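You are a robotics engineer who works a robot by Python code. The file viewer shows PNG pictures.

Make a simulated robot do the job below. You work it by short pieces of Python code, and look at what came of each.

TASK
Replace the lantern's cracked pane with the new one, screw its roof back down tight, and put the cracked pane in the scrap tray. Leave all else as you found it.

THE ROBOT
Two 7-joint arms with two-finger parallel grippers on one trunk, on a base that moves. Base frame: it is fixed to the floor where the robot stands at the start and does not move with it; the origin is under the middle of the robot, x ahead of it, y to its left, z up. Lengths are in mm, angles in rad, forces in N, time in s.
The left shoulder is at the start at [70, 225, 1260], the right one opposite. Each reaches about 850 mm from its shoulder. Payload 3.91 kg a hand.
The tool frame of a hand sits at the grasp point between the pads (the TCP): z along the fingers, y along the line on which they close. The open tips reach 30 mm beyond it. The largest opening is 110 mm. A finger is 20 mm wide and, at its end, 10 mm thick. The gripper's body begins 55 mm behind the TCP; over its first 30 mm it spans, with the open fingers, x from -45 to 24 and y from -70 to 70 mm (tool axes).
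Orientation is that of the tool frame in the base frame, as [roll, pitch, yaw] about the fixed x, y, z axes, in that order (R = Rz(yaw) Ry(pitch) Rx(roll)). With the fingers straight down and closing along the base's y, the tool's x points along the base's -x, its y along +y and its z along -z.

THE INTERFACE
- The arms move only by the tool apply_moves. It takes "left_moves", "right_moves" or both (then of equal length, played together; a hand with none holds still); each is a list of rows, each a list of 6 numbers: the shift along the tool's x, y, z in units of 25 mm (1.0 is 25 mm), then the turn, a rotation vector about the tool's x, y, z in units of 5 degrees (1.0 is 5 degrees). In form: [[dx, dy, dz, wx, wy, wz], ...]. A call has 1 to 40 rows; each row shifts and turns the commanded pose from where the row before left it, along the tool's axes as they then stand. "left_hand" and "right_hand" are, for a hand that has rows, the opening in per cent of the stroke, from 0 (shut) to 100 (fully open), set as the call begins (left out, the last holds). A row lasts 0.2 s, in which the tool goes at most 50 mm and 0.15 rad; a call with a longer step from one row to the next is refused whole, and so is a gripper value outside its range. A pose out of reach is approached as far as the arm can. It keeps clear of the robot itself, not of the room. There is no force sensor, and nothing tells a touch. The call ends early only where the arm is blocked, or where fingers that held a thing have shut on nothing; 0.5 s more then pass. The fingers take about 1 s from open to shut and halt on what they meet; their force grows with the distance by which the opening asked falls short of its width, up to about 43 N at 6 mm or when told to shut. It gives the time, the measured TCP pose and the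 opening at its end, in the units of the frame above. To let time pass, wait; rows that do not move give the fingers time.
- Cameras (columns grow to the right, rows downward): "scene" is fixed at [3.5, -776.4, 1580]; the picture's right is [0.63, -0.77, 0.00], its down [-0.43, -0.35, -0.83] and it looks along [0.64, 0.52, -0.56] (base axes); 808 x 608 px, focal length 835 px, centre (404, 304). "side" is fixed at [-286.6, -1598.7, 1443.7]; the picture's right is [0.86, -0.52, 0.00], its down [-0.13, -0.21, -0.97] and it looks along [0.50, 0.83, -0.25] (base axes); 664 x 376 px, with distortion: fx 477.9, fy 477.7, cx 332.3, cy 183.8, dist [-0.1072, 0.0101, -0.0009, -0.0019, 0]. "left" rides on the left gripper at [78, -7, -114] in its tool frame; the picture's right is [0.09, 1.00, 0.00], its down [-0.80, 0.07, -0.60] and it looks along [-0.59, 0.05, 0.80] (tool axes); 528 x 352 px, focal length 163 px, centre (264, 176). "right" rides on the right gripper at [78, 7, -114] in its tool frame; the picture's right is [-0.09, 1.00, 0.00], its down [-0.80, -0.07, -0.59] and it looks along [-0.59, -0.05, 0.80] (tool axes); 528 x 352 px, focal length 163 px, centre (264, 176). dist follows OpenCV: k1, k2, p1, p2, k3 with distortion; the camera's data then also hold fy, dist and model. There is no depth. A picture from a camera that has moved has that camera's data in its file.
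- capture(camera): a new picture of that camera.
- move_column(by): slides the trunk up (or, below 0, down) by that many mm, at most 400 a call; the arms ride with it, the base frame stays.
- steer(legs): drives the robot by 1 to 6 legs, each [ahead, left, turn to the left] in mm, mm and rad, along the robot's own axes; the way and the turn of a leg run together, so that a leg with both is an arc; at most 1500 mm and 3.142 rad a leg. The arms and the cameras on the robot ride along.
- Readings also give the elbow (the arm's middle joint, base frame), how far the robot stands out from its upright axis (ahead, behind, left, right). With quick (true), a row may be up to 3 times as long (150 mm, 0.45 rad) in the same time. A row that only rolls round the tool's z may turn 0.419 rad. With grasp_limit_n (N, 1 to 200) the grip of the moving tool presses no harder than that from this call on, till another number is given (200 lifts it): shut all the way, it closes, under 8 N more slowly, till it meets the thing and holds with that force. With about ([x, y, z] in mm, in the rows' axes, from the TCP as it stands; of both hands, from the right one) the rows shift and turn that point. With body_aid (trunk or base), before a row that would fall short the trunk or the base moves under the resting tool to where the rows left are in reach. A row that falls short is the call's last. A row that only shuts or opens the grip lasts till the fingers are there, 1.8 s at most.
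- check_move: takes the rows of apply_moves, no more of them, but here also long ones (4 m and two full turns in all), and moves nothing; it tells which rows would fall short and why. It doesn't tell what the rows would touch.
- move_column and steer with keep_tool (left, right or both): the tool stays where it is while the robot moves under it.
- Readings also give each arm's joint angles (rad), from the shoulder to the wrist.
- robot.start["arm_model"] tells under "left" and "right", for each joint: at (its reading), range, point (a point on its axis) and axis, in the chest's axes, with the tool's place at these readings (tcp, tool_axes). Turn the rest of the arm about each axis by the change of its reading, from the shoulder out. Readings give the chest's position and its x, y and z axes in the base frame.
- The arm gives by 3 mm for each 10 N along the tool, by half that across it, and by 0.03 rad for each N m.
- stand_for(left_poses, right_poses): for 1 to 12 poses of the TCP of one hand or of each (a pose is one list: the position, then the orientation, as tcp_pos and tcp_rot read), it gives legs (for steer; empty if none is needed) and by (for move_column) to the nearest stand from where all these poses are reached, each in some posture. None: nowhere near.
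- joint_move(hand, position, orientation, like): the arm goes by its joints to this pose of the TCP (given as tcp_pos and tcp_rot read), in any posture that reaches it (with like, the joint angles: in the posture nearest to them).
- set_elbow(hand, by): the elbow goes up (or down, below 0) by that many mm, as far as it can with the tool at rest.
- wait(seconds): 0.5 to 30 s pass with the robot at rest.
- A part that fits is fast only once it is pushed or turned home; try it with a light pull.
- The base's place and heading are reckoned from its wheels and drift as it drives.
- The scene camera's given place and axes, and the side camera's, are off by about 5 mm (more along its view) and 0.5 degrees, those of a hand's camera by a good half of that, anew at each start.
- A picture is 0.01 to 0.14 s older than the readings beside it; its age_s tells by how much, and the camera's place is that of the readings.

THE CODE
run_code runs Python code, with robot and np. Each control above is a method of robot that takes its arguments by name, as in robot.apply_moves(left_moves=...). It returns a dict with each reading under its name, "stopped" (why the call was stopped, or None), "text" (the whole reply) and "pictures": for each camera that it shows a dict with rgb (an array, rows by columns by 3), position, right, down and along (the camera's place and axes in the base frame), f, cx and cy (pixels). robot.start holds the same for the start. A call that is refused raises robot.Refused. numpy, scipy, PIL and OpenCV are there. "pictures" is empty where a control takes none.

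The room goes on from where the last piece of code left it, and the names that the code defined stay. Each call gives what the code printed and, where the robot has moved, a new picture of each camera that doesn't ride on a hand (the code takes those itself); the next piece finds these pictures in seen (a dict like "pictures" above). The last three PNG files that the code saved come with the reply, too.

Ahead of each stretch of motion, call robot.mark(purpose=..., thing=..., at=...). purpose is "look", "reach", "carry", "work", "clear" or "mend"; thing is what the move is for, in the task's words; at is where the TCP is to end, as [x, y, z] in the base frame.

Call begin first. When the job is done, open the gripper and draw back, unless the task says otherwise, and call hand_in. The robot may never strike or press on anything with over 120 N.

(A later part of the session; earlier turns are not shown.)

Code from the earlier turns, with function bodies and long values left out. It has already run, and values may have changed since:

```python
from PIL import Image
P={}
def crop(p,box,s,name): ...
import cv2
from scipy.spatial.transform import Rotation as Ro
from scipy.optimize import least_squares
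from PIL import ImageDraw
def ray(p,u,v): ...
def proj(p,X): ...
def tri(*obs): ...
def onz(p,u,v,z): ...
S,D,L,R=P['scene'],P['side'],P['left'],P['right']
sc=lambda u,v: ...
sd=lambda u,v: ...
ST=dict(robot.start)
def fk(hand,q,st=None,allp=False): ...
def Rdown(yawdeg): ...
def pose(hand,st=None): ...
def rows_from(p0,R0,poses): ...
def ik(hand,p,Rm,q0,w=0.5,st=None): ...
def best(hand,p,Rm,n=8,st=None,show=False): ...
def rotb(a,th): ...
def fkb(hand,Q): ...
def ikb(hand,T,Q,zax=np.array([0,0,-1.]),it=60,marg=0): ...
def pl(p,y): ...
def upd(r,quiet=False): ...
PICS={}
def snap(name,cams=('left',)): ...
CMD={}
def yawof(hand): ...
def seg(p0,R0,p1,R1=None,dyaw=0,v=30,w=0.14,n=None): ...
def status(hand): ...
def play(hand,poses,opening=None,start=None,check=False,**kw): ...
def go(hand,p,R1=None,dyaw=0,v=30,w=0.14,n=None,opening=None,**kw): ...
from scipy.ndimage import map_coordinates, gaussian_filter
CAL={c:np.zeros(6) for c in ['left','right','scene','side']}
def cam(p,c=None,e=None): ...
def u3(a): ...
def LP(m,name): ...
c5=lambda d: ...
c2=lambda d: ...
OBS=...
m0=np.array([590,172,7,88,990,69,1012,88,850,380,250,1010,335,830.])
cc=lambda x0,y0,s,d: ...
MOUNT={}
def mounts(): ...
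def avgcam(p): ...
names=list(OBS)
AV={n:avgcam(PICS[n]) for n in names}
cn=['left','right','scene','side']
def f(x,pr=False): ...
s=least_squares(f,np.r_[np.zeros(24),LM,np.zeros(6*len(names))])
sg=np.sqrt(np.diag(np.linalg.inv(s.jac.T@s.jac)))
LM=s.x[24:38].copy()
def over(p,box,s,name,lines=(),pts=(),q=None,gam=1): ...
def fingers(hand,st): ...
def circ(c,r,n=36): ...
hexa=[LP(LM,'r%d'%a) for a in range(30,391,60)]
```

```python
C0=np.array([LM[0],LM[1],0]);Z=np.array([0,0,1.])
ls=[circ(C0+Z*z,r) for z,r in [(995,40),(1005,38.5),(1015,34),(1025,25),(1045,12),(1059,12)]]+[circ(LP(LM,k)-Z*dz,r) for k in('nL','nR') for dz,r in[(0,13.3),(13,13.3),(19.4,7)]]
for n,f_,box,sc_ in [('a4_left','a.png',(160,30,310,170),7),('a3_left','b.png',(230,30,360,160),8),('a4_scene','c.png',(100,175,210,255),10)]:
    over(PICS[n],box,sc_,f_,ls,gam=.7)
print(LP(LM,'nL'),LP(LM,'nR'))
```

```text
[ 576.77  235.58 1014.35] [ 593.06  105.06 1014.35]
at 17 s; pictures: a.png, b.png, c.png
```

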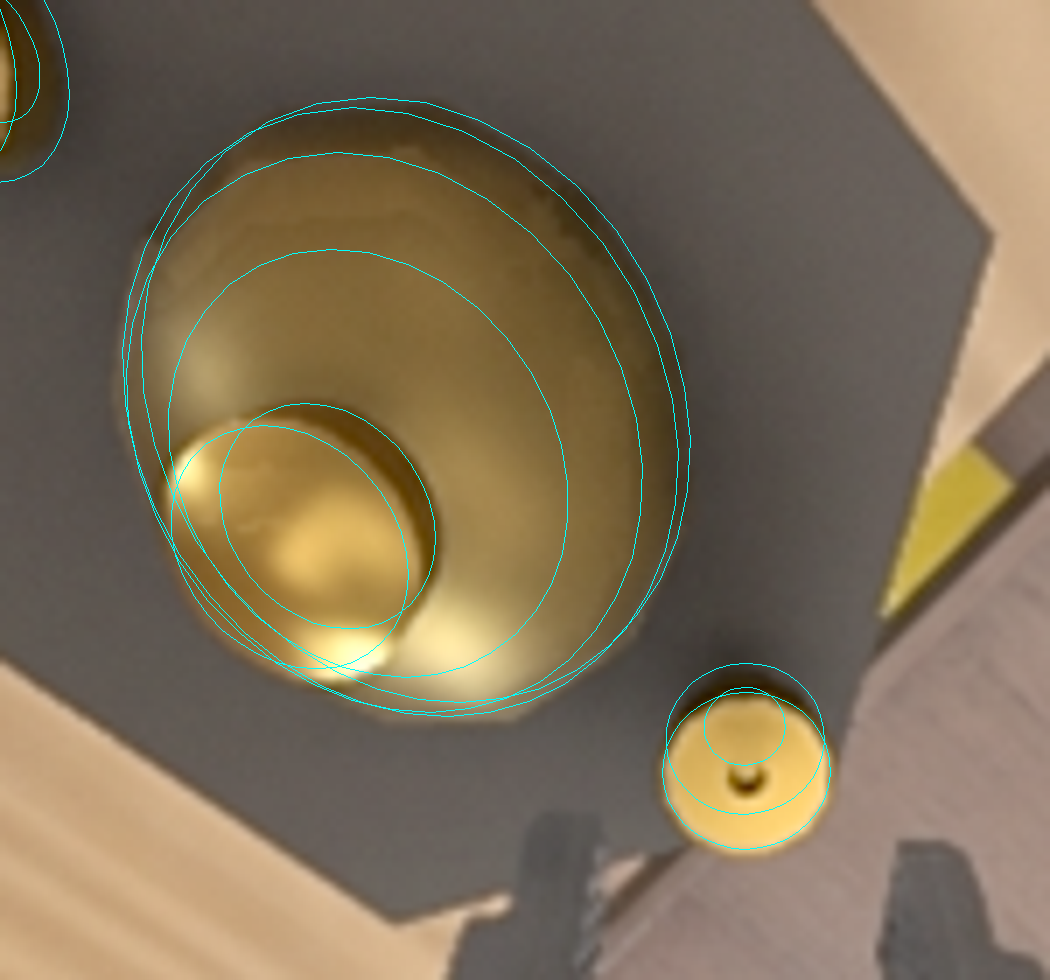

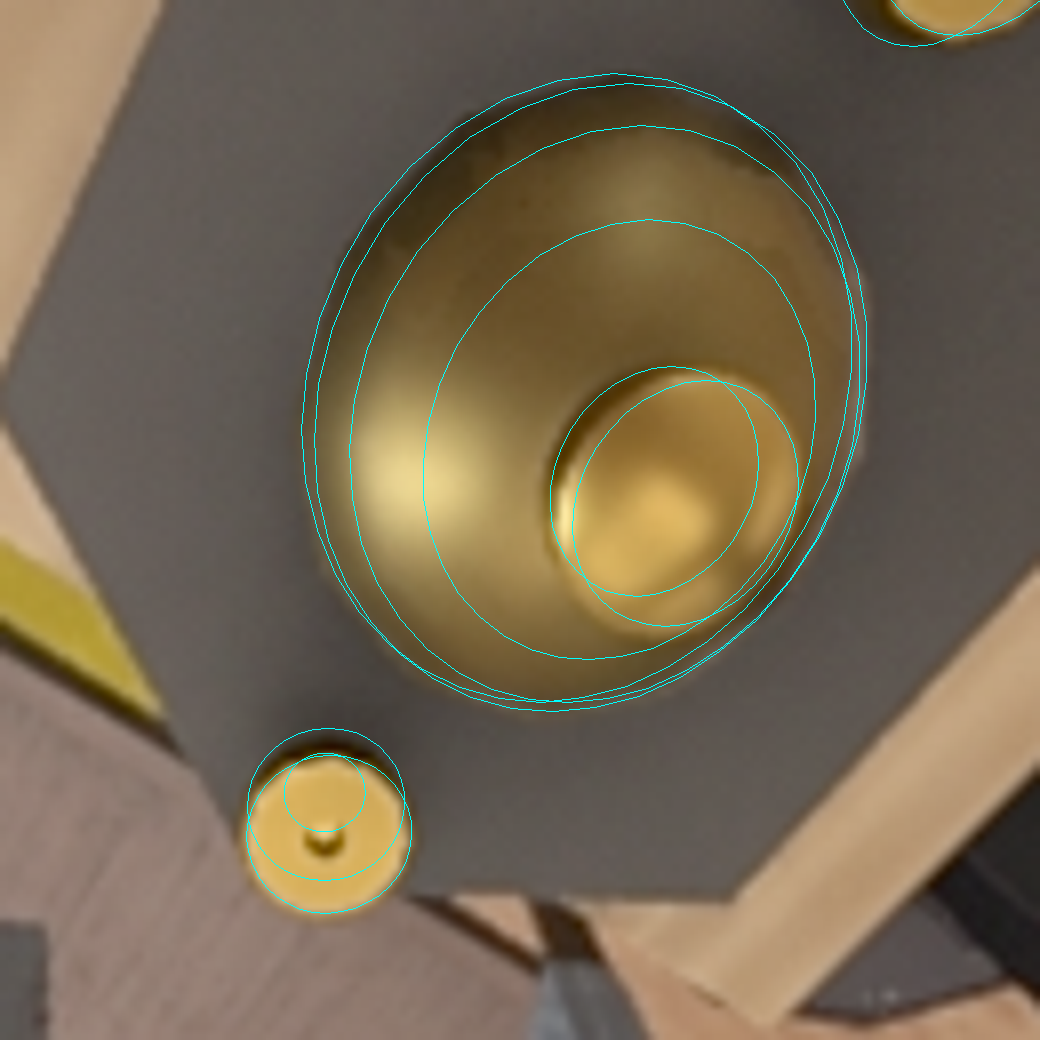

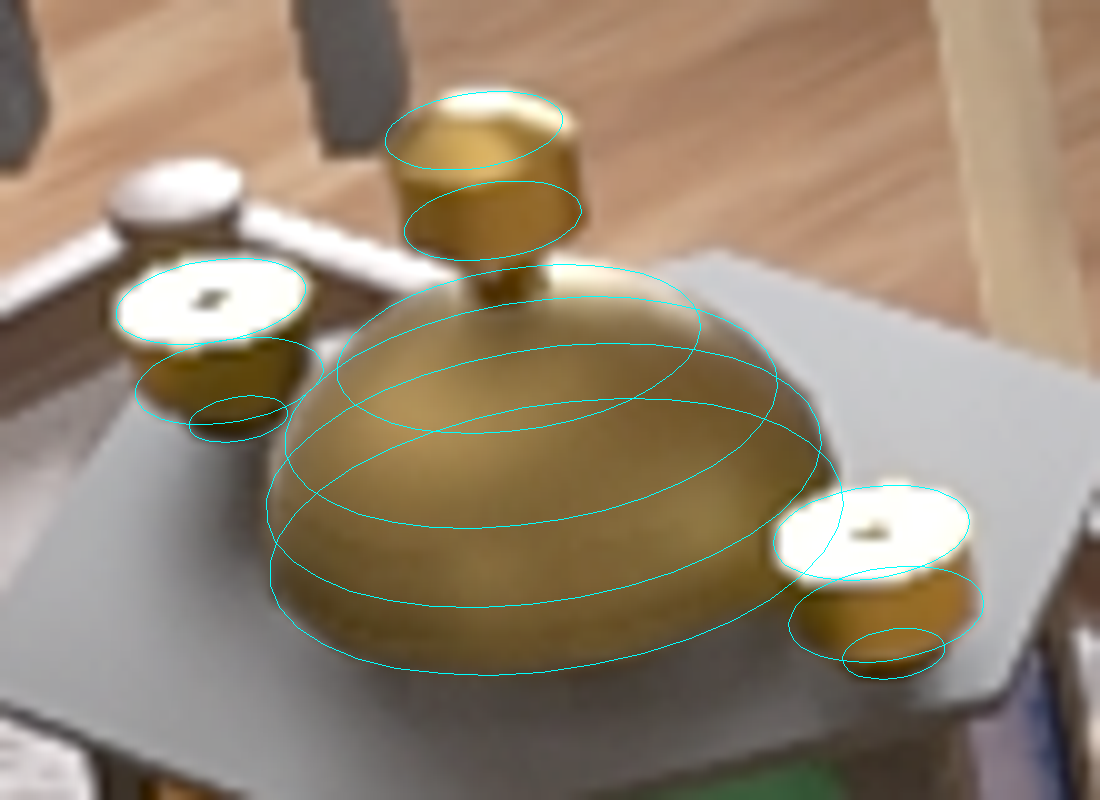

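```python
def samp(img,uv,order=3):
    uv=np.asarray(uv);sh=uv.shape[:-1];uv=uv.reshape(-1,2)
    if img.ndim==2: return map_coordinates(img,[uv[:,1]-.5,uv[:,0]-.5],order=order,mode='nearest').reshape(sh)
    return np.stack([map_coordinates(img[...,k].astype(float),[uv[:,1]-.5,uv[:,0]-.5],order=order,mode='nearest') for k in range(3)],-1).reshape(sh+(3,))
def nutfit(p,c,r0=13,q=None,angs=None,dr=3):
    q=q or cam(avgcam(p));img=p['rgb'].astype(float);g=img[...,0]-img[...,2]
    A=np.arange(0,360,2.) if angs is None else angs;rs=np.arange(r0-dr,r0+dr+.01,.05)
    X=np.array([[c+r*u3(a) for r in rs] for a in A]);v=samp(g,proj(q,X.reshape(-1,3)).reshape(len(A),len(rs),2))
    th=(v[:,:10].mean(1)+v[:,-10:].mean(1))/2
    rr=rs[np.argmax(v<th[:,None],1)];a=np.radians(A)
    B=np.c_[np.ones_like(a),np.cos(a),np.sin(a)];co=np.linalg.lstsq(B,rr,rcond=None)[0];res=rr-B@co
    H={k:(res*np.exp(1j*k*a)).mean()*2 for k in (8,10,12,14,16,18)}
    return co,{k:(round(abs(h),2),round(np.degrees(np.angle(h))/k,1)) for k,h in H.items()}
for n in ['a1','a2','a3','a4']: print(n,*nutfit(PICS[n+'_left'],LP(LM,'nL')))
for n in ['a1','a3','a4']: print(n,*nutfit(PICS[n+'_left'],LP(LM,'nR')))
def ortho(p,c,half,s,name=None,q=None,gam=1):
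    q=q or cam(avgcam(p));n=int(2*half*s);g=(np.arange(n)+.5)/s-half
    X=np.stack([c[0]-g[:,None]+0*g[None],c[1]-g[None]+0*g[:,None],np.full((n,n),c[2])],-1)
    a=samp(p['rgb'],proj(q,X.reshape(-1,3)).reshape(n,n,2));im=Image.fromarray((255*(np.clip(a,0,255)/255)**gam).astype(np.uint8))
    if name: im.save(name)
    return im
def tile(ims,name,cols=None):
    cols=cols or len(ims);w=max(i.width for i in ims);h=max(i.height for i in ims);o=Image.new('RGB',(w*cols,h*int(np.ceil(len(ims)/cols))))
    for k,i in enumerate(ims): o.paste(i,(w*(k%cols),h*(k//cols)))
    o.save(name)
tile([ortho(PICS[n+'_left'],LP(LM,k),20,9) for k in('nL','nR') for n in['a1','a3','a4']],'a.png',3)
```

```text
a1 [13.19 -0.11 -0.16] {8: (np.float64(0.03), np.float64(-1.1)), 10: (np.float64(0.0), np.float64(13.1)), 12: (np.float64(0.0), np.float64(4.4)), 14: (np.float64(0.01), np.float64(-5.7)), 16: (np.float64(0.01), np.float64(9.4)), 18: (np.float64(0.01), np.float64(-8.5))}
a2 [13.14  0.18 -0.5 ] {8: (np.float64(0.02), np.float64(-7.7)), 10: (np.float64(0.01), np.float64(-14.9)), 12: (np.float64(0.03), np.float64(7.1)), 14: (np.float64(0.01), np.float64(-1.7)), 16: (np.float64(0.0), np.float64(-9.9)), 18: (np.float64(0.0), np.float64(3.5))}
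a3 [13.11  0.18  0.38] {8: (np.float64(0.01), np.float64(-16.3)), 10: (np.float64(0.01), np.float64(-15.7)), 12: (np.float64(0.05), np.float64(9.3)), 14: (np.float64(0.01), np.float64(9.5)), 16: (np.float64(0.01), np.float64(9.3)), 18: (np.float64(0.01), np.float64(2.4))}
a4 [13.14  0.29  0.48] {8: (np.float64(0.03), np.float64(0.2)), 10: (np.float64(0.02), np.float64(0.9)), 12: (np.float64(0.06), np.float64(6.3)), 14: (np.float64(0.01), np.float64(-12.3)), 16: (np.float64(0.0), np.float64(6.4)), 18: (np.float64(0.01), np.float64(-2.4))}
a1 [12.85 -0.16 -0.02] {8: (np.float64(0.05), np.float64(-10.6)), 10: (np.float64(0.08), np.float64(-12.2)), 12: (np.float64(0.04), np.float64(9.7)), 14: (np.float64(0.02), np.float64(-3.3)), 16: (np.float64(0.01), np.float64(-10.6)), 18: (np.float64(0.01), np.float64(1.7))}
a3 [13.04 -0.02  0.39] {8: (np.float64(0.08), np.float64(-16.1)), 10: (np.float64(0.12), np.float64(-6.5)), 12: (np.float64(0.09), np.float64(8.3)), 14: (np.float64(0.06), np.float64(-5.0)), 16: (np.float64(0.14), np.float64(-9.3)), 18: (np.float64(0.11), np.float64(9.0))}
a4 [12.79  0.27  0.06] {8: (np.float64(0.04), np.float64(16.6)), 10: (np.float64(0.09), np.float64(14.3)), 12: (np.float64(0.11), np.float64(7.4)), 14: (np.float64(0.04), np.float64(-2.7)), 16: (np.float64(0.03), np.float64(-2.7)), 18: (np.float64(0.02), np.float64(-3.1))}
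at 17 s; pictures: a.png
```

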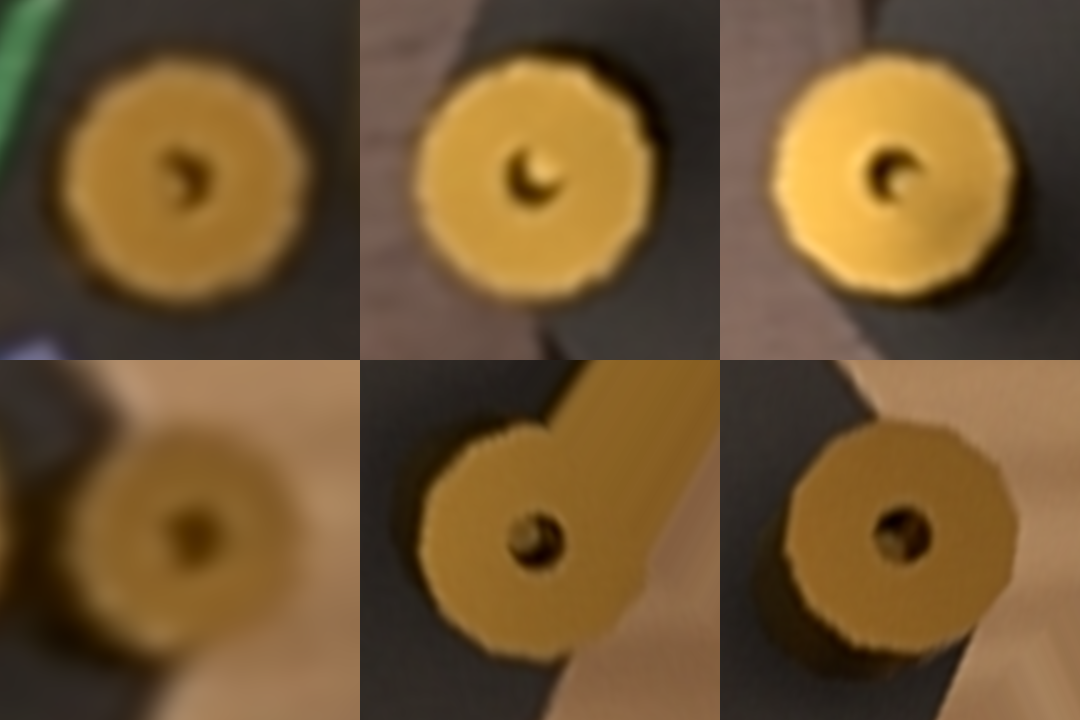

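```python
NL=np.array([576.9,235.7,0]);NR=np.array([593.1,105.2,0])
robot.mark(purpose='reach',thing="left nut of the lantern's roof",at=[576.9,235.7,1035.5])
ps=seg(*CMD['left'],NL+Z*1052,dyaw=7,n=4);ps+=seg(*ps[-1],NL+Z*1035.5,n=3)
play('left',ps,opening=33);snap('a5',('left','scene'))
def hold(hand,opening,n=1,**kw): return play(hand,[CMD[hand]]*n,opening,**kw)
hold('left',0,grasp_limit_n=30);snap('a6',('left','scene'))
def cr(p,box,s):
    im=Image.fromarray(p['rgb']).crop(box);return im.resize((int(im.width*s),int(im.height*s)),Image.BICUBIC)
if 21<ST['left_width']<28:
    robot.mark(purpose='work',thing="unscrew the left nut of the lantern's roof",at=[576.9,235.7,1035.5])
    go('left',NL+Z*1035.5,dyaw=10,n=3);snap('a7',('left','scene'))
    tile([cr(PICS[n+'_left'],(224,110,314,200),5) for n in['a5','a6','a7']]+[cr(PICS[n+'_scene'],(80,130,230,350),3) for n in['a5','a6','a7']],'a.png',3)
```

```text
left t 18.8 p [ 576.3  234.8 1034.5] yaw -128.11 tilt(mrad) [-0.77 -1.94] w 32.9 q [ 1.95  0.39 -2.26  1.61 -1.01  0.33 -2.61] chest [65.7, 101.7, 1339.8]
{"left joints allow a turn about the tool's z of": [0.524, -5.76]}
left t 20.4 p [ 575.8  234.3 1034.5] yaw -128.06 tilt(mrad) [-5.12 -2.34] w 24.9 q [ 1.95  0.39 -2.26  1.61 -1.02  0.33 -2.61] chest [65.2, 101.8, 1339.8]
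{"left joints allow a turn about the tool's z of": [0.524, -5.76]}
left t 21.3 p [ 576.1  234.7 1034.5] yaw -118.32 tilt(mrad) [0.5  4.28] w 24.2 q [ 1.93  0.4  -2.23  1.61 -1.04  0.31 -2.45] chest [65.3, 102.6, 1339.4]
{"left joints allow a turn about the tool's z of": [0.698, -5.585]}
at 21 s; pictures: scene, side, a.png
```

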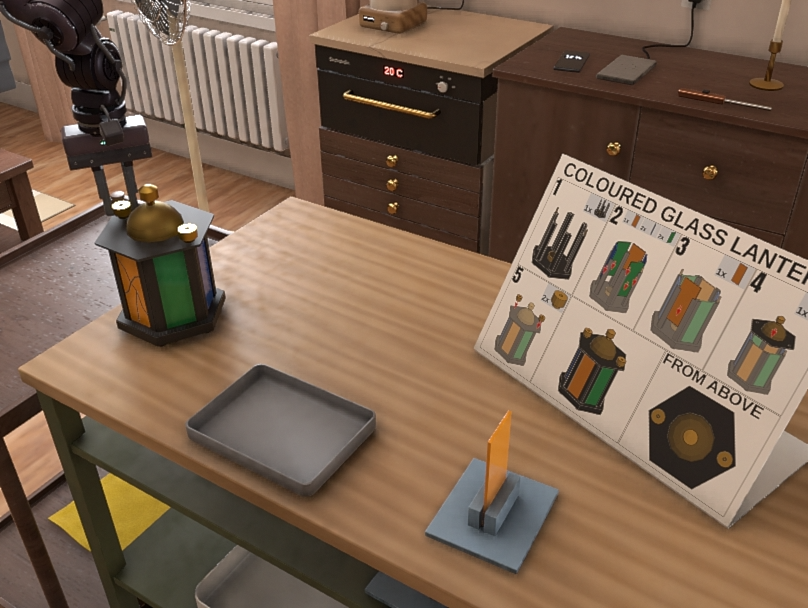

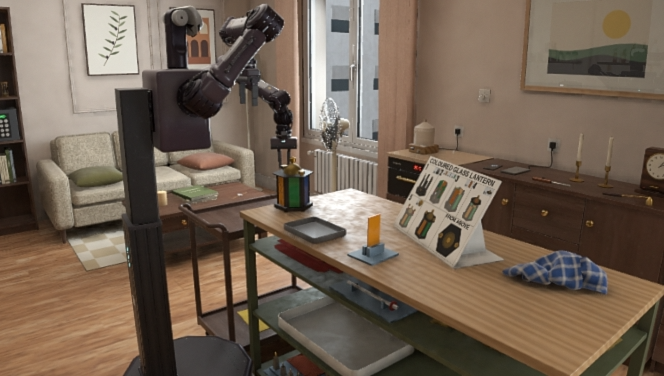

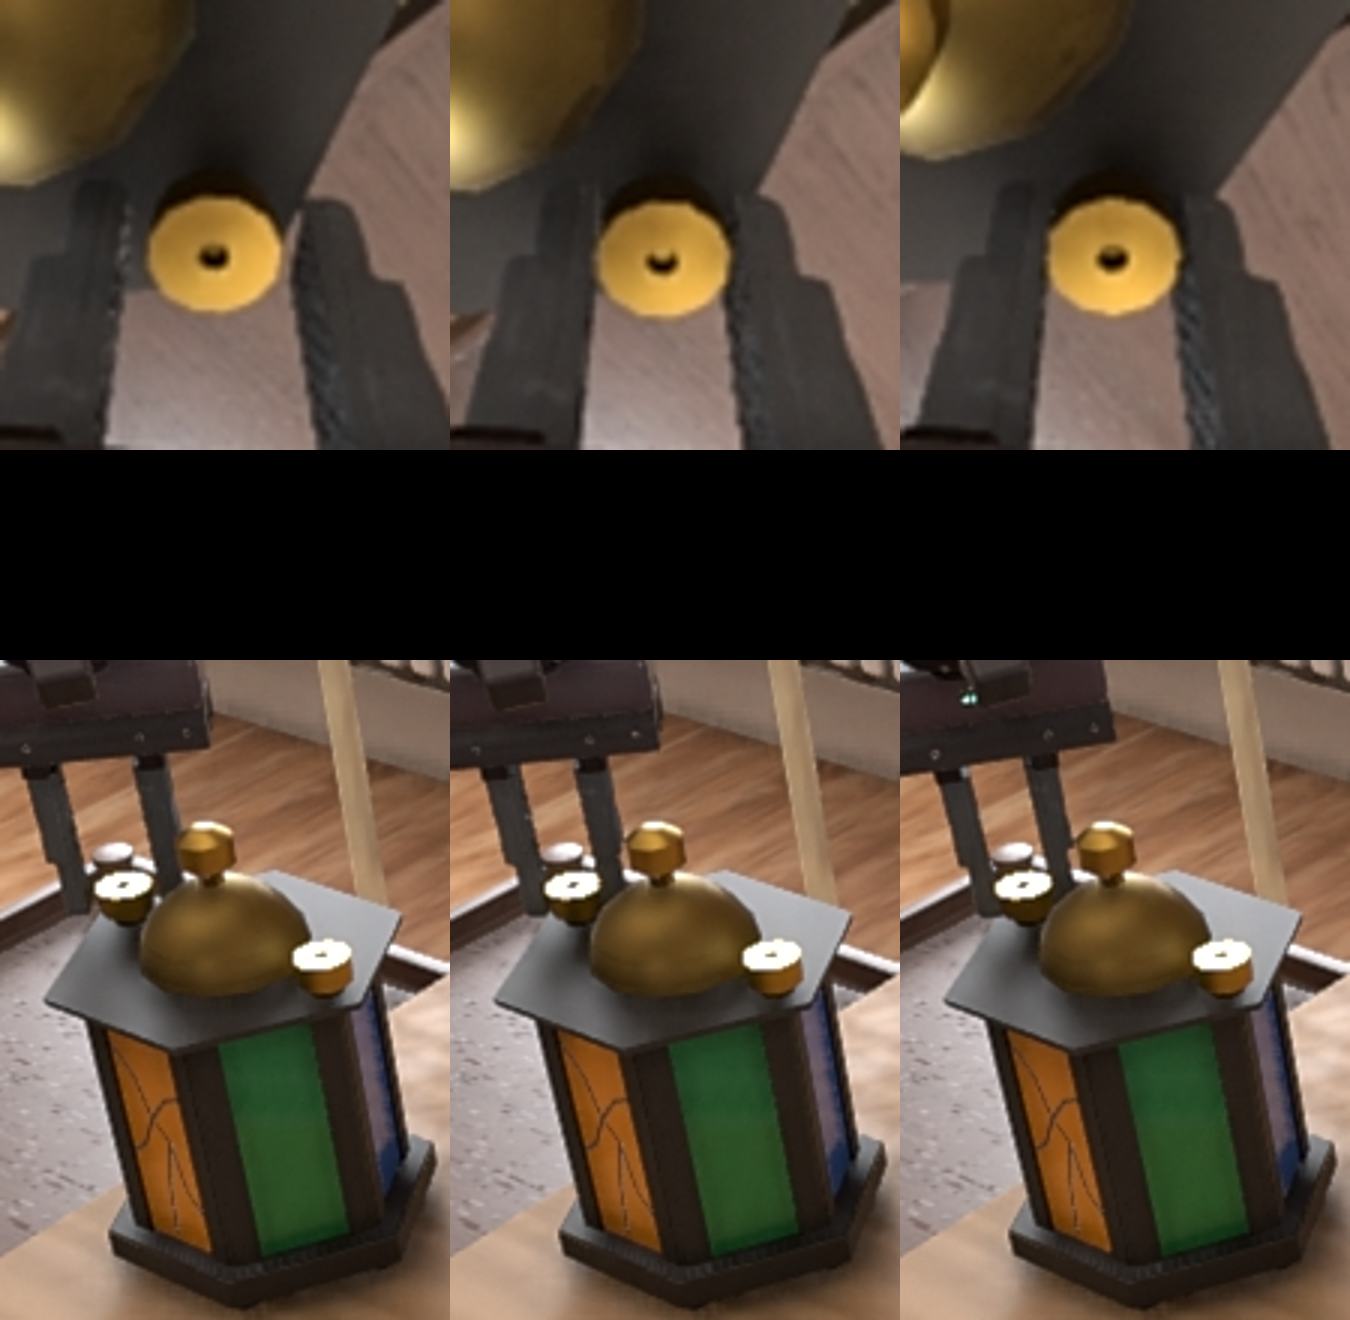

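```python
def moved(p,ref=None,boxes=((112,300,150,345),(185,280,232,340),(150,262,200,300))):
    ref=ref or PICS['a4_scene'];out=[]
    for b in boxes:
        A=cv2.cvtColor(ref['rgb'],cv2.COLOR_RGB2GRAY).astype(np.float32);B=cv2.cvtColor(p['rgb'],cv2.COLOR_RGB2GRAY).astype(np.float32)
        W=np.array([[1,0,b[0]],[0,1,b[1]]],np.float32)
        try: _,W=cv2.findTransformECC(A[b[1]:b[3],b[0]:b[2]],B,W,cv2.MOTION_TRANSLATION,(3,100,1e-5),None,1);out.append(W[:,2]-b[:2])
        except Exception as e: out.append([np.nan]*2)
    return np.array(out).ravel()
for n in['a5','a6','a7']:
    co,H=nutfit(PICS[n+'_left'],NL+Z*1014.35);print(n,co,H[12],moved(PICS[n+'_scene']))
def nutpx(p,guess=(266.5,161.5)):
    img=p['rgb'].astype(float);g=img[...,0]-img[...,2];c=np.array(guess)
    for it in range(3):
        a=np.radians(np.arange(0,360,4.));rs=np.arange(7,18,.05)
        uv=c+rs[None,:,None]*np.stack([np.cos(a),np.sin(a)],-1)[:,None];v=samp(g,uv)
        k=np.argmin(np.gradient(v,axis=1),1);pts=uv[np.arange(len(a)),k]
        (x,y),(w,h),an=cv2.fitEllipse(pts.astype(np.float32));c=np.array([x,y])
    return np.array([x,y,w,h])
for n in['a5','a6','a7']: print(nutpx(PICS[n+'_left']))
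```

```text
a5 [12.99 -0.84  0.38] (np.float64(0.07), np.float64(7.1)) [-0.    0.02  0.01 -0.02  0.01  0.05]
a6 [13.05  0.15  0.67] (np.float64(0.07), np.float64(7.4)) [-0.   -0.02  0.    0.03  0.02  0.04]
a7 [13.05 -0.42  0.56] (np.float64(0.07), np.float64(9.5)) [-0.01 -0.01  0.03 -0.    0.03  0.06]
[266.88 160.59  23.36  26.6 ]
[266.68 161.6   23.42  26.62]
[266.66 161.01  23.55  26.64]
at 21 s; pictures: none, as the robot has not moved
```

```python
OFF={'left':np.array([.7,.8,.7]),'right':np.zeros(3)}
CMD['left']=(CMD['left'][0]-OFF['left'],CMD['left'][1])
go('left',NL+Z*1035.0,dyaw=12,n=3);snap('a8',('left','scene'))
for n in['a8']:
    co,H=nutfit(PICS[n+'_left'],NL+Z*1014.35);print(n,co,H[12],moved(PICS[n+'_scene']),nutpx(PICS[n+'_left']))
tile([cr(PICS[n+'_left'],(236,130,296,190),7) for n in['a6','a7','a8']],'a.png',3)
```

```text
left t 22.2 p [ 576.2  234.7 1034.6] yaw -106.40 tilt(mrad) [0.46 2.99] w 24.2 q [ 1.91  0.41 -2.2   1.6  -1.08  0.29 -2.27] chest [65.1, 102.2, 1339.4]
{"left joints allow a turn about the tool's z of": [0.873, -5.411]}
a8 [13.03 -0.24  0.93] (np.float64(0.06), np.float64(-8.0)) [-0.    0.02  0.    0.    0.04  0.05] [266.63 161.03  23.76  26.6 ]
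at 22 s; pictures: scene, side, a.png
```

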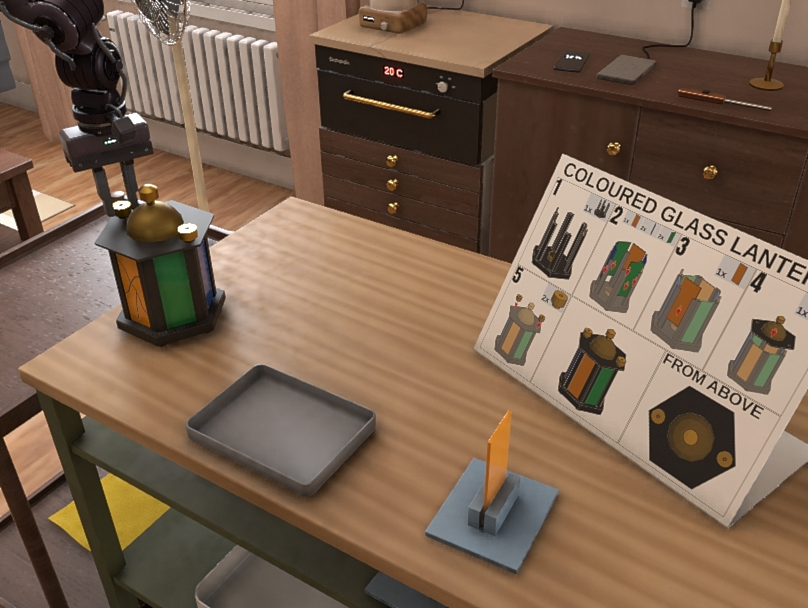

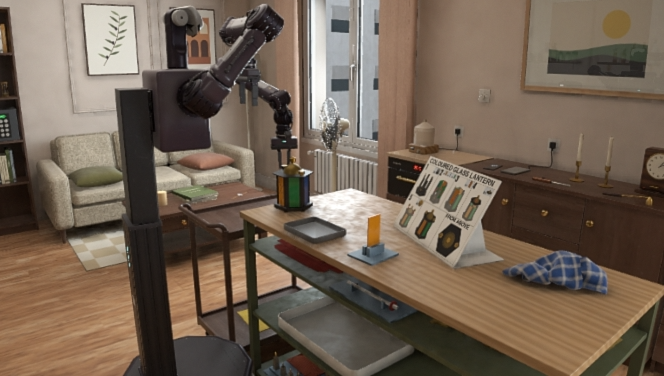

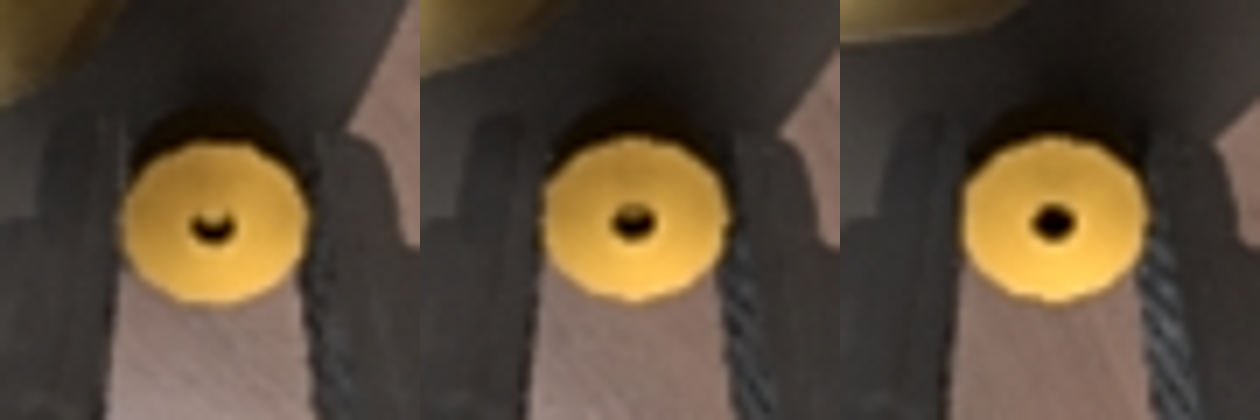

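```python
def nutscene(p,c):
    # centroid of the nut's bright top in the scene camera -> height on the stud's axis
    q=cam(p);uv=proj(q,c);x0,y0=int(uv[0])-14,int(uv[1])-9
    a=p['rgb'][y0:y0+18,x0:x0+28].astype(float);m=np.clip((a[...,1]-190)/50,0,1)
    yy,xx=np.mgrid[:18,:28];u=x0+.5+(m*xx).sum()/m.sum();v=y0+.5+(m*yy).sum()/m.sum()
    d=proj(q,c+Z)-uv;return round(float(c[2]+(v-uv[1])/d[1]),2),round(float(m.sum()),1)
def rep(n,N,z):
    co,H=nutfit(PICS[n+'_left'],N+Z*z);print(n,'fit',co,'phase',float(H[12][1]),'moved',moved(PICS[n+'_scene']),'px',nutpx(PICS[n+'_left']),'scene z',nutscene(PICS[n+'_scene'],N+Z*z))
rep('a6',NL,1014.35);rep('a8',NL,1014.35)
try: go('left',NL+Z*1036.2,dyaw=150,w=.3)
except robot.Refused as e:
    print(e);go('left',NL+Z*1036.2,dyaw=150,w=.145)
snap('a9',('left','scene'));rep('a9',NL,1015.5)
tile([cr(PICS[n+'_left'],(224,110,314,200),5) for n in['a8','a9']]+[cr(PICS[n+'_scene'],(95,180,155,240),7.5) for n in['a8','a9']],'a.png',2)
```

```text
a6 fit [13.05  0.15  0.67] phase 7.4 moved [-0.   -0.02  0.    0.03  0.02  0.04] px [266.68 161.6   23.42  26.62] scene z (1015.1, 118.2)
a8 fit [13.03 -0.24  0.93] phase -8.0 moved [-0.    0.02  0.    0.    0.04  0.05] px [266.63 161.03  23.76  26.6 ] scene z (1014.99, 115.1)
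left t 24.3 p [ 578.4  235.4 1036.2] yaw 44.06 tilt(mrad) [-3.18 -3.9 ] w 24.2 q [ 1.76  0.49 -1.98  1.56 -1.25  0.17  0.27] chest [66.0, 100.4, 1341.3]
{"left joints allow a turn about the tool's z of": [3.491, -2.793]}
a9 fit [12.92 -0.43 -0.15] phase -8.9 moved [-0.01 -0.01  0.01 -0.02  0.03  0.12] px [266.07 159.39  24.72  29.1 ] scene z (1015.24, 111.1)
at 24 s; pictures: scene, side, a.png
```

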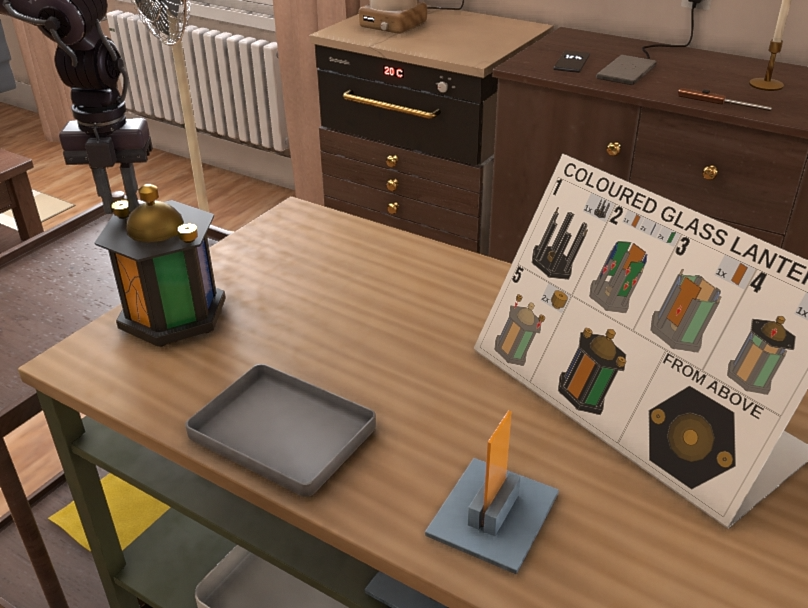

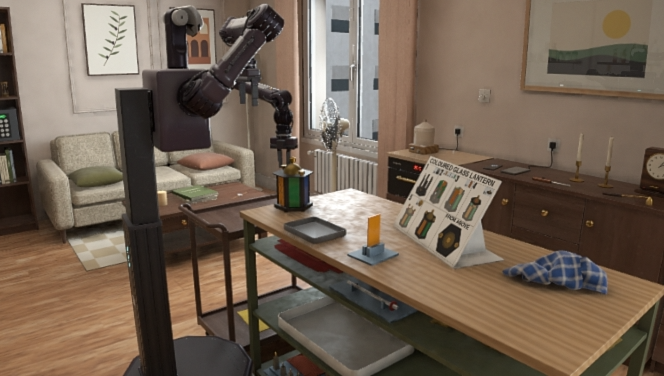

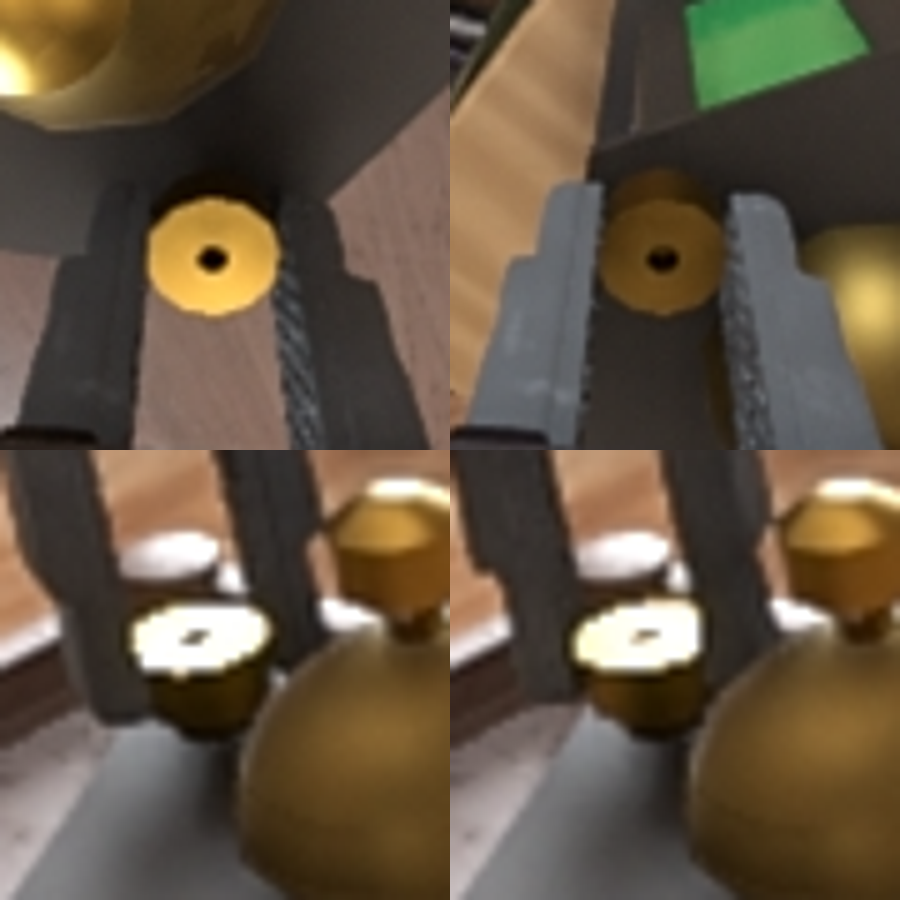

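```python
go('left',NL+Z*1037.2,dyaw=150,w=.3)
snap('a10',('left','scene'));rep('a10',NL,1015.3)
tile([cr(PICS[n+'_left'],(224,110,314,200),5) for n in['a8','a10']]+[cr(PICS[n+'_scene'],(95,180,155,240),7.5) for n in['a8','a10']],'a.png',2)
```

```text
left t 26.5 p [ 577.5  235.1 1035.5] yaw -165.99 tilt(mrad) [-0.34 -2.76] w 24.2 q [ 1.73  0.5  -1.92  1.56 -1.3   0.14  2.87] chest [65.0, 101.0, 1339.2]
{"left joints allow a turn about the tool's z of": [6.109, -0.175]}
a10 fit [12.73 -0.2   0.68] phase 11.5 moved [ 0.   -0.04  0.    0.    0.02  0.12] px [267.68 160.47  26.    27.93] scene z (1016.47, 19.4)
at 26 s; pictures: scene, side, a.png
```

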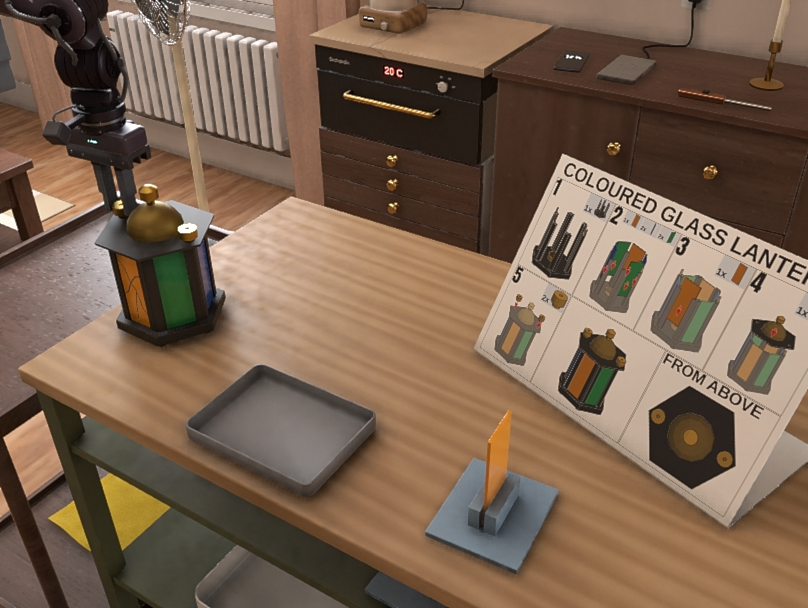

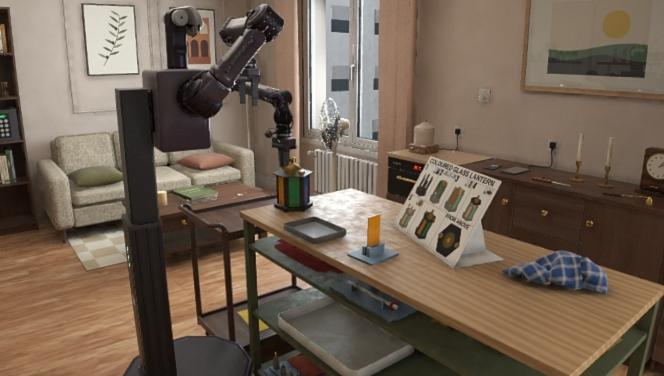

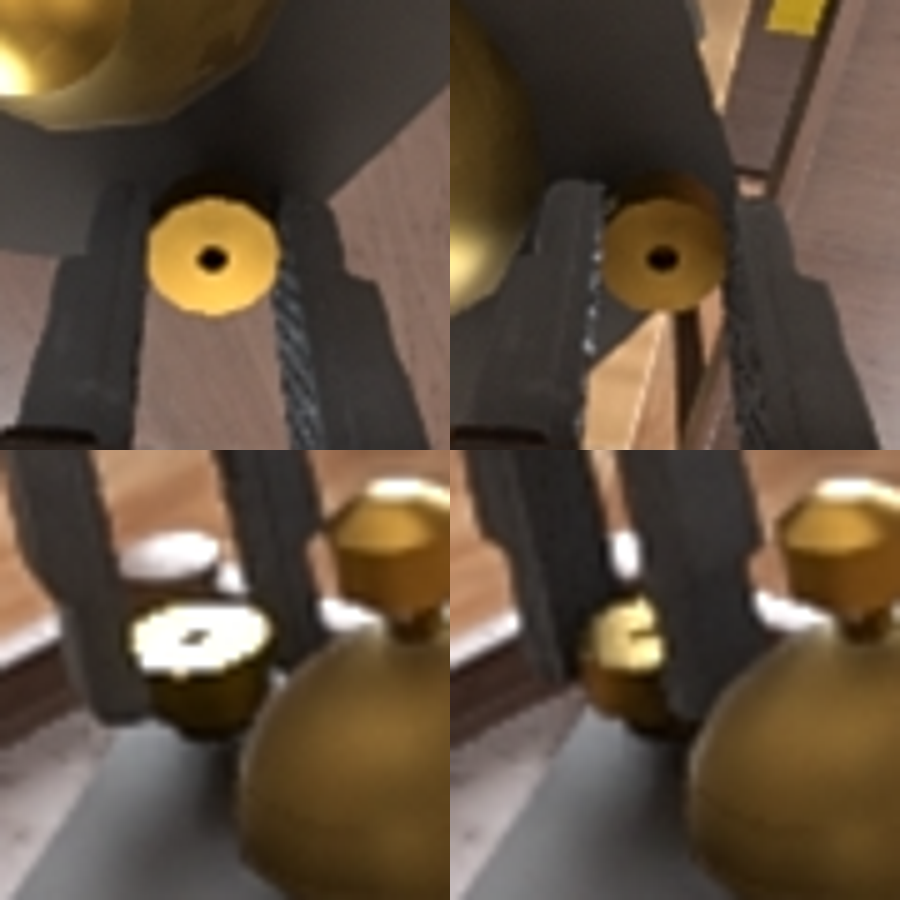

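```python
def rewind(hand,N,z,dyaw,lift=9,opening=31):
    p0,R0=CMD[hand];n=int(np.ceil(abs(np.radians(dyaw))/.39))+2
    wts=np.ones(n);wts[[0,-1]]=.25;wts[[1,-2]]=.75;s=np.cumsum(wts)/wts.sum()
    up=np.ones(n);up[0]=.6;up[-2]=.6;up[-1]=0
    ps=[CMD[hand]]+[(p0+(N+Z*z-p0)*a+Z*lift*b,Ro.from_euler('z',dyaw*a,degrees=True).as_matrix()@R0) for a,b in zip(s,up)]
    return play(hand,ps,opening)
def stroke(hand,N,z,dyaw,w=.3,grip=True,**kw):
    p0,R0=CMD[hand];n=int(np.ceil(abs(np.radians(dyaw))/w))+1
    wts=np.ones(n);wts[[0,-1]]=.5;s=np.cumsum(wts)/wts.sum()
    ps=([CMD[hand]] if grip else [])+[(p0+(N+Z*z-p0)*a,Ro.from_euler('z',dyaw*a,degrees=True).as_matrix()@R0) for a in s]
    return play(hand,ps,0 if grip else None,**kw)
hold('left',31)
rewind('left',NL,1035.6,-330);snap('b0',('left','scene'));rep('b0',NL,1015.3)
hold('left',0)
stroke('left',NL,1039,330,grip=False);snap('b1',('left','scene'));rep('b1',NL,1016.3)
HB=((70,110,150,175),)
print('hand shift px',moved(PICS['b1_scene'],PICS['a10_scene'],HB),'per mm',proj(cam(S),NL+Z*1101)-proj(cam(S),NL+Z*1100))
tile([cr(PICS[n+'_left'],(224,110,314,200),5) for n in['b0','b1']]+[cr(PICS[n+'_scene'],(95,180,155,240),7.5) for n in['b0','b1']],'a.png',2)
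```

```text
left t 27.2 p [ 577.3  236.  1037.9] yaw -165.87 tilt(mrad) [-0.34 -2.76] w 31.3 q [ 1.73  0.5  -1.92  1.55 -1.3   0.14  2.87] chest [64.6, 102.1, 1340.8]
{"left joints allow a turn about the tool's z of": [6.109, -0.175]}
Traceback (most recent call last):
  File "code21", line 14, in <module>
    rewind('left',NL,1035.6,-330);snap('b0',('left','scene'));rep('b0',NL,1015.3)
    ~~~~~~^^^^^^^^^^^^^^^^^^^^^^^
  File "code21", line 7, in rewind
    return play(hand,ps,opening)
  File "code10", line 19, in play
    r=upd(robot.apply_moves(**a,**kw),True);CMD[hand]=poses[-1];status(hand)
          ~~~~~~~~~~~~~~~~~^^^^^^^^^^
Refused: row 3 steps farther than a row can; nothing moved
at 27 s; pictures: scene, side
```

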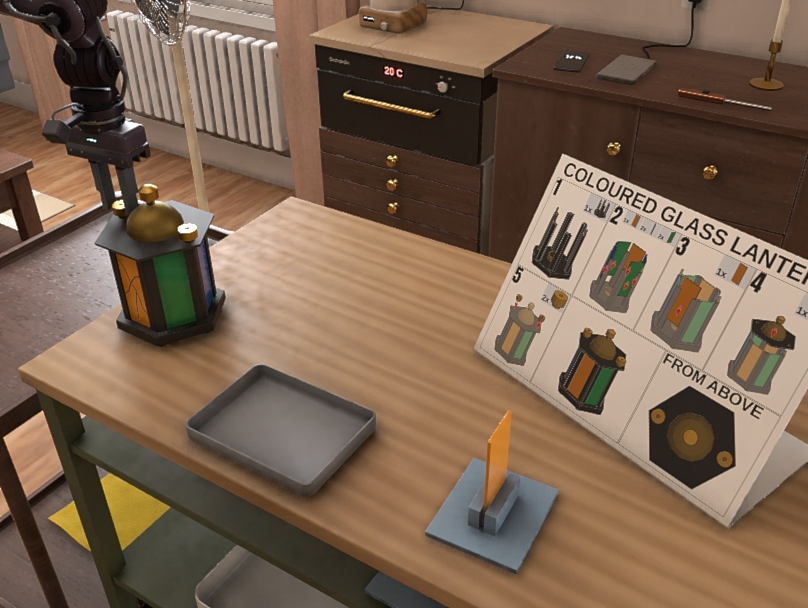

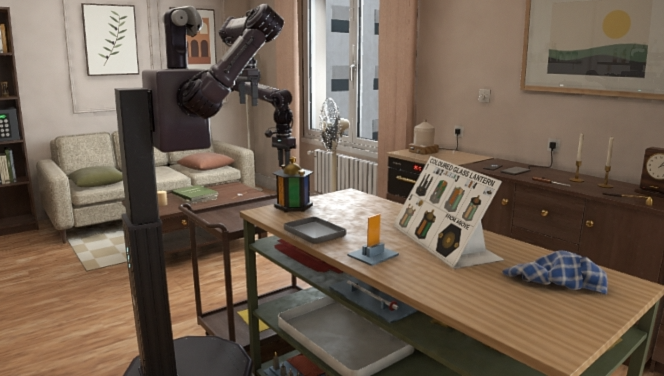

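```python
def RZ(a): return Ro.from_euler('z',a,degrees=True).as_matrix()
def rewind(hand,N,z,dyaw,lift=8,opening=None):
    p0,R0=CMD[hand];sg=np.sign(dyaw);p1=N+Z*z;top=N+Z*(max(z,p0[2])+lift)
    ps=[(top,RZ(sg*6)@R0)];mid=dyaw-sg*17;n=int(np.ceil(abs(np.radians(mid))/.39))
    ps+=[(top,RZ(sg*6+mid*k/n)@R0) for k in range(1,n+1)]
    ps+=[((top+p1)/2,RZ(dyaw-sg*3)@R0),(p1,RZ(dyaw)@R0)]
    return play(hand,ps,opening)
rewind('left',NL,1035.6,-330);snap('b0',('left','scene'));rep('b0',NL,1015.3)
hold('left',0)
stroke('left',NL,1039,330,grip=False);snap('b1',('left','scene'));rep('b1',NL,1016.3)
HB=((70,110,150,175),)
print('hand shift px',moved(PICS['b1_scene'],PICS['a10_scene'],HB),'per mm',proj(cam(S),NL+Z*1101)-proj(cam(S),NL+Z*1100))
tile([cr(PICS[n+'_left'],(224,110,314,200),5) for n in['b0','b1']]+[cr(PICS[n+'_scene'],(95,180,155,240),7.5) for n in['b0','b1']],'a.png',2)
```

```text
left t 31.2 p [ 578.6  235.7 1036.9] yaw -136.13 tilt(mrad) [-3.93  1.2 ] w 31.3 q [ 1.99  0.36 -2.33  1.62 -0.95  0.36 -2.72] chest [64.8, 101.9, 1339.4]
{"left joints allow a turn about the tool's z of": [0.349, -5.934]}
b0 fit [13.03  0.7   0.79] phase -7.2 moved [-0.    0.    0.   -0.01  0.01  0.03] px [266.51 159.9   23.57  26.52] scene z (1016.4, 134.4)
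left t 32.1 p [ 578.6  235.8 1037.1] yaw -136.13 tilt(mrad) [-4.68 -0.9 ] w 24.7 q [ 1.99  0.36 -2.33  1.62 -0.95  0.36 -2.73] chest [64.4, 101.5, 1339.5]
{"left joints allow a turn about the tool's z of": [0.349, -5.934]}
left t 36.6 p [ 578.1  235.3 1036.7] yaw -166.16 tilt(mrad) [-1.32 -3.  ] w 24.0 q [ 1.75  0.49 -1.95  1.56 -1.28  0.16  2.88] chest [66.3, 101.8, 1339.3]
{"left joints allow a turn about the tool's z of": [6.109, -0.175]}
b1 fit [12.67 -0.17  0.29] phase 10.6 moved [-0.   -0.02 -0.02 -0.05  0.03  0.06] px [267.77 160.18  26.28  27.24] scene z (1018.49, 20.0)
hand shift px [-0.32 -1.03] per mm [-0.15 -0.66]
at 37 s; pictures: scene, side, a.png
```

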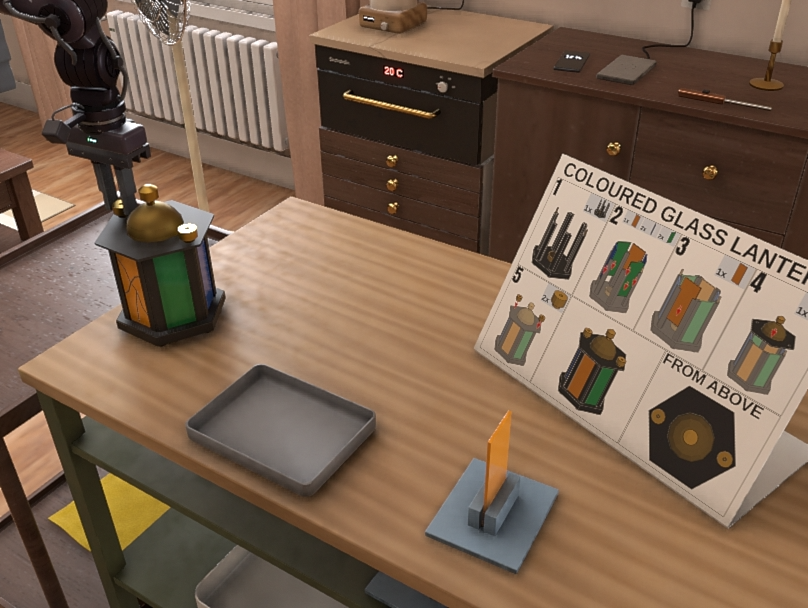

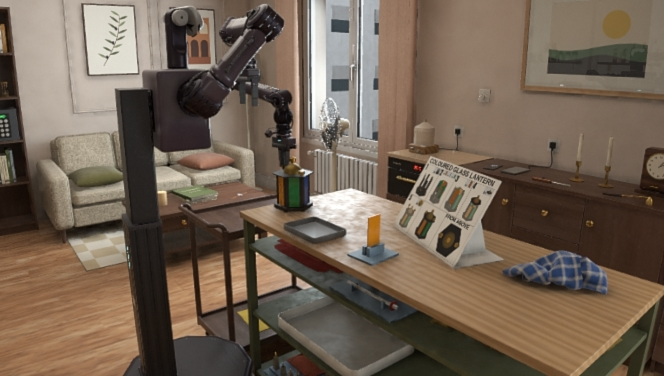

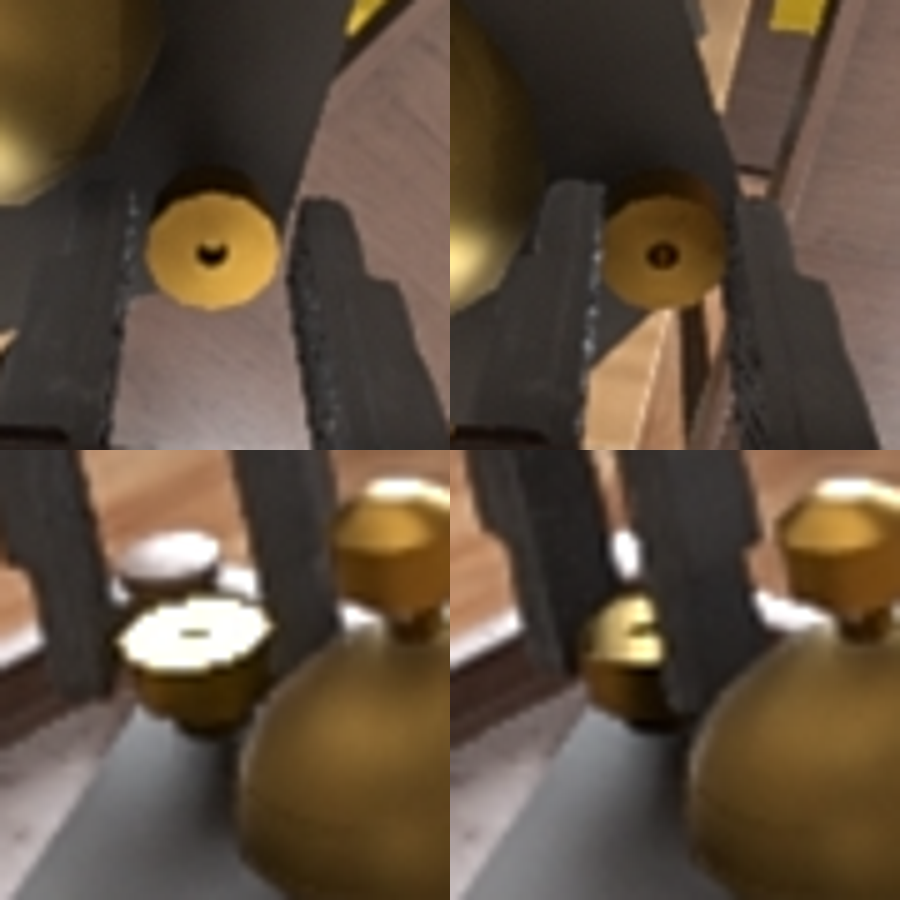

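```python
CMD['left']=(CMD['left'][0]+[.7,0,.4],CMD['left'][1])
def cyc(tag,N,z0,z1,prev,zn,HBx=HB):
    hold('left',31)
    rewind('left',N,z0,-330);snap(tag+'0',('left','scene'));rep(tag+'0',N,zn)
    hold('left',0)
    stroke('left',N,z1,330,grip=False);snap(tag+'1',('left','scene'));rep(tag+'1',N,zn+1)
    print('hand shift px',moved(PICS[tag+'1_scene'],PICS[prev+'_scene'],HBx),'cam z',PICS[tag+'1_left']['position'][2]-114)
    uv=proj(cam(S),N+Z*1015).astype(int)
    tile([cr(PICS[tag+n+'_left'],(224,110,314,200),5) for n in '01']+[cr(PICS[tag+n+'_scene'],(uv[0]-30,uv[1]-30,uv[0]+30,uv[1]+30),7.5) for n in '01'],'a.png',2)
cyc('c',NL,1036.3,1041,'b1',1016.3)
```

```text
left t 37.6 p [ 576.8  236.3 1039. ] yaw -166.16 tilt(mrad) [-3.26 -3.47] w 31.2 q [ 1.75  0.49 -1.95  1.56 -1.28  0.16  2.88] chest [65.8, 102.1, 1339.4]
{"left joints allow a turn about the tool's z of": [6.109, -0.175]}
left t 41.6 p [ 577.5  237.  1034.9] yaw -136.31 tilt(mrad) [-3.99 -1.61] w 31.2 q [ 1.96  0.38 -2.28  1.61 -1.    0.34 -2.75] chest [65.1, 102.1, 1340.4]
{"left joints allow a turn about the tool's z of": [0.349, -5.934]}
c0 fit [12.97  0.54  0.2 ] phase -13.6 moved [ 0.    0.01  0.01 -0.06  0.01  0.02] px [265.4  160.03  23.74  26.71] scene z (1018.04, 135.2)
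left t 42.3 p [ 577.3  235.8 1035.3] yaw -136.31 tilt(mrad) [-4.62 -3.85] w 24.5 q [ 1.96  0.38 -2.28  1.61 -1.    0.34 -2.75] chest [65.2, 101.8, 1340.3]
{"left joints allow a turn about the tool's z of": [0.349, -5.934]}
left t 46.9 p [ 575.8  235.1 1037.8] yaw -166.22 tilt(mrad) [0.83 0.81] w 24.0 q [ 1.72  0.5  -1.91  1.56 -1.31  0.13  2.87] chest [67.0, 102.0, 1340.8]
{"left joints allow a turn about the tool's z of": [6.109, -0.175]}
c1 fit [12.77 -0.73  0.37] phase 11.0 moved [-0.07  0.02 -0.17 -0.07  0.02 -0.26] px [267.81 160.69  26.52  27.07] scene z (1020.07, 11.3)
hand shift px [-0.37  0.17] cam z 1038.5
at 47 s; pictures: scene, side, a.png
```

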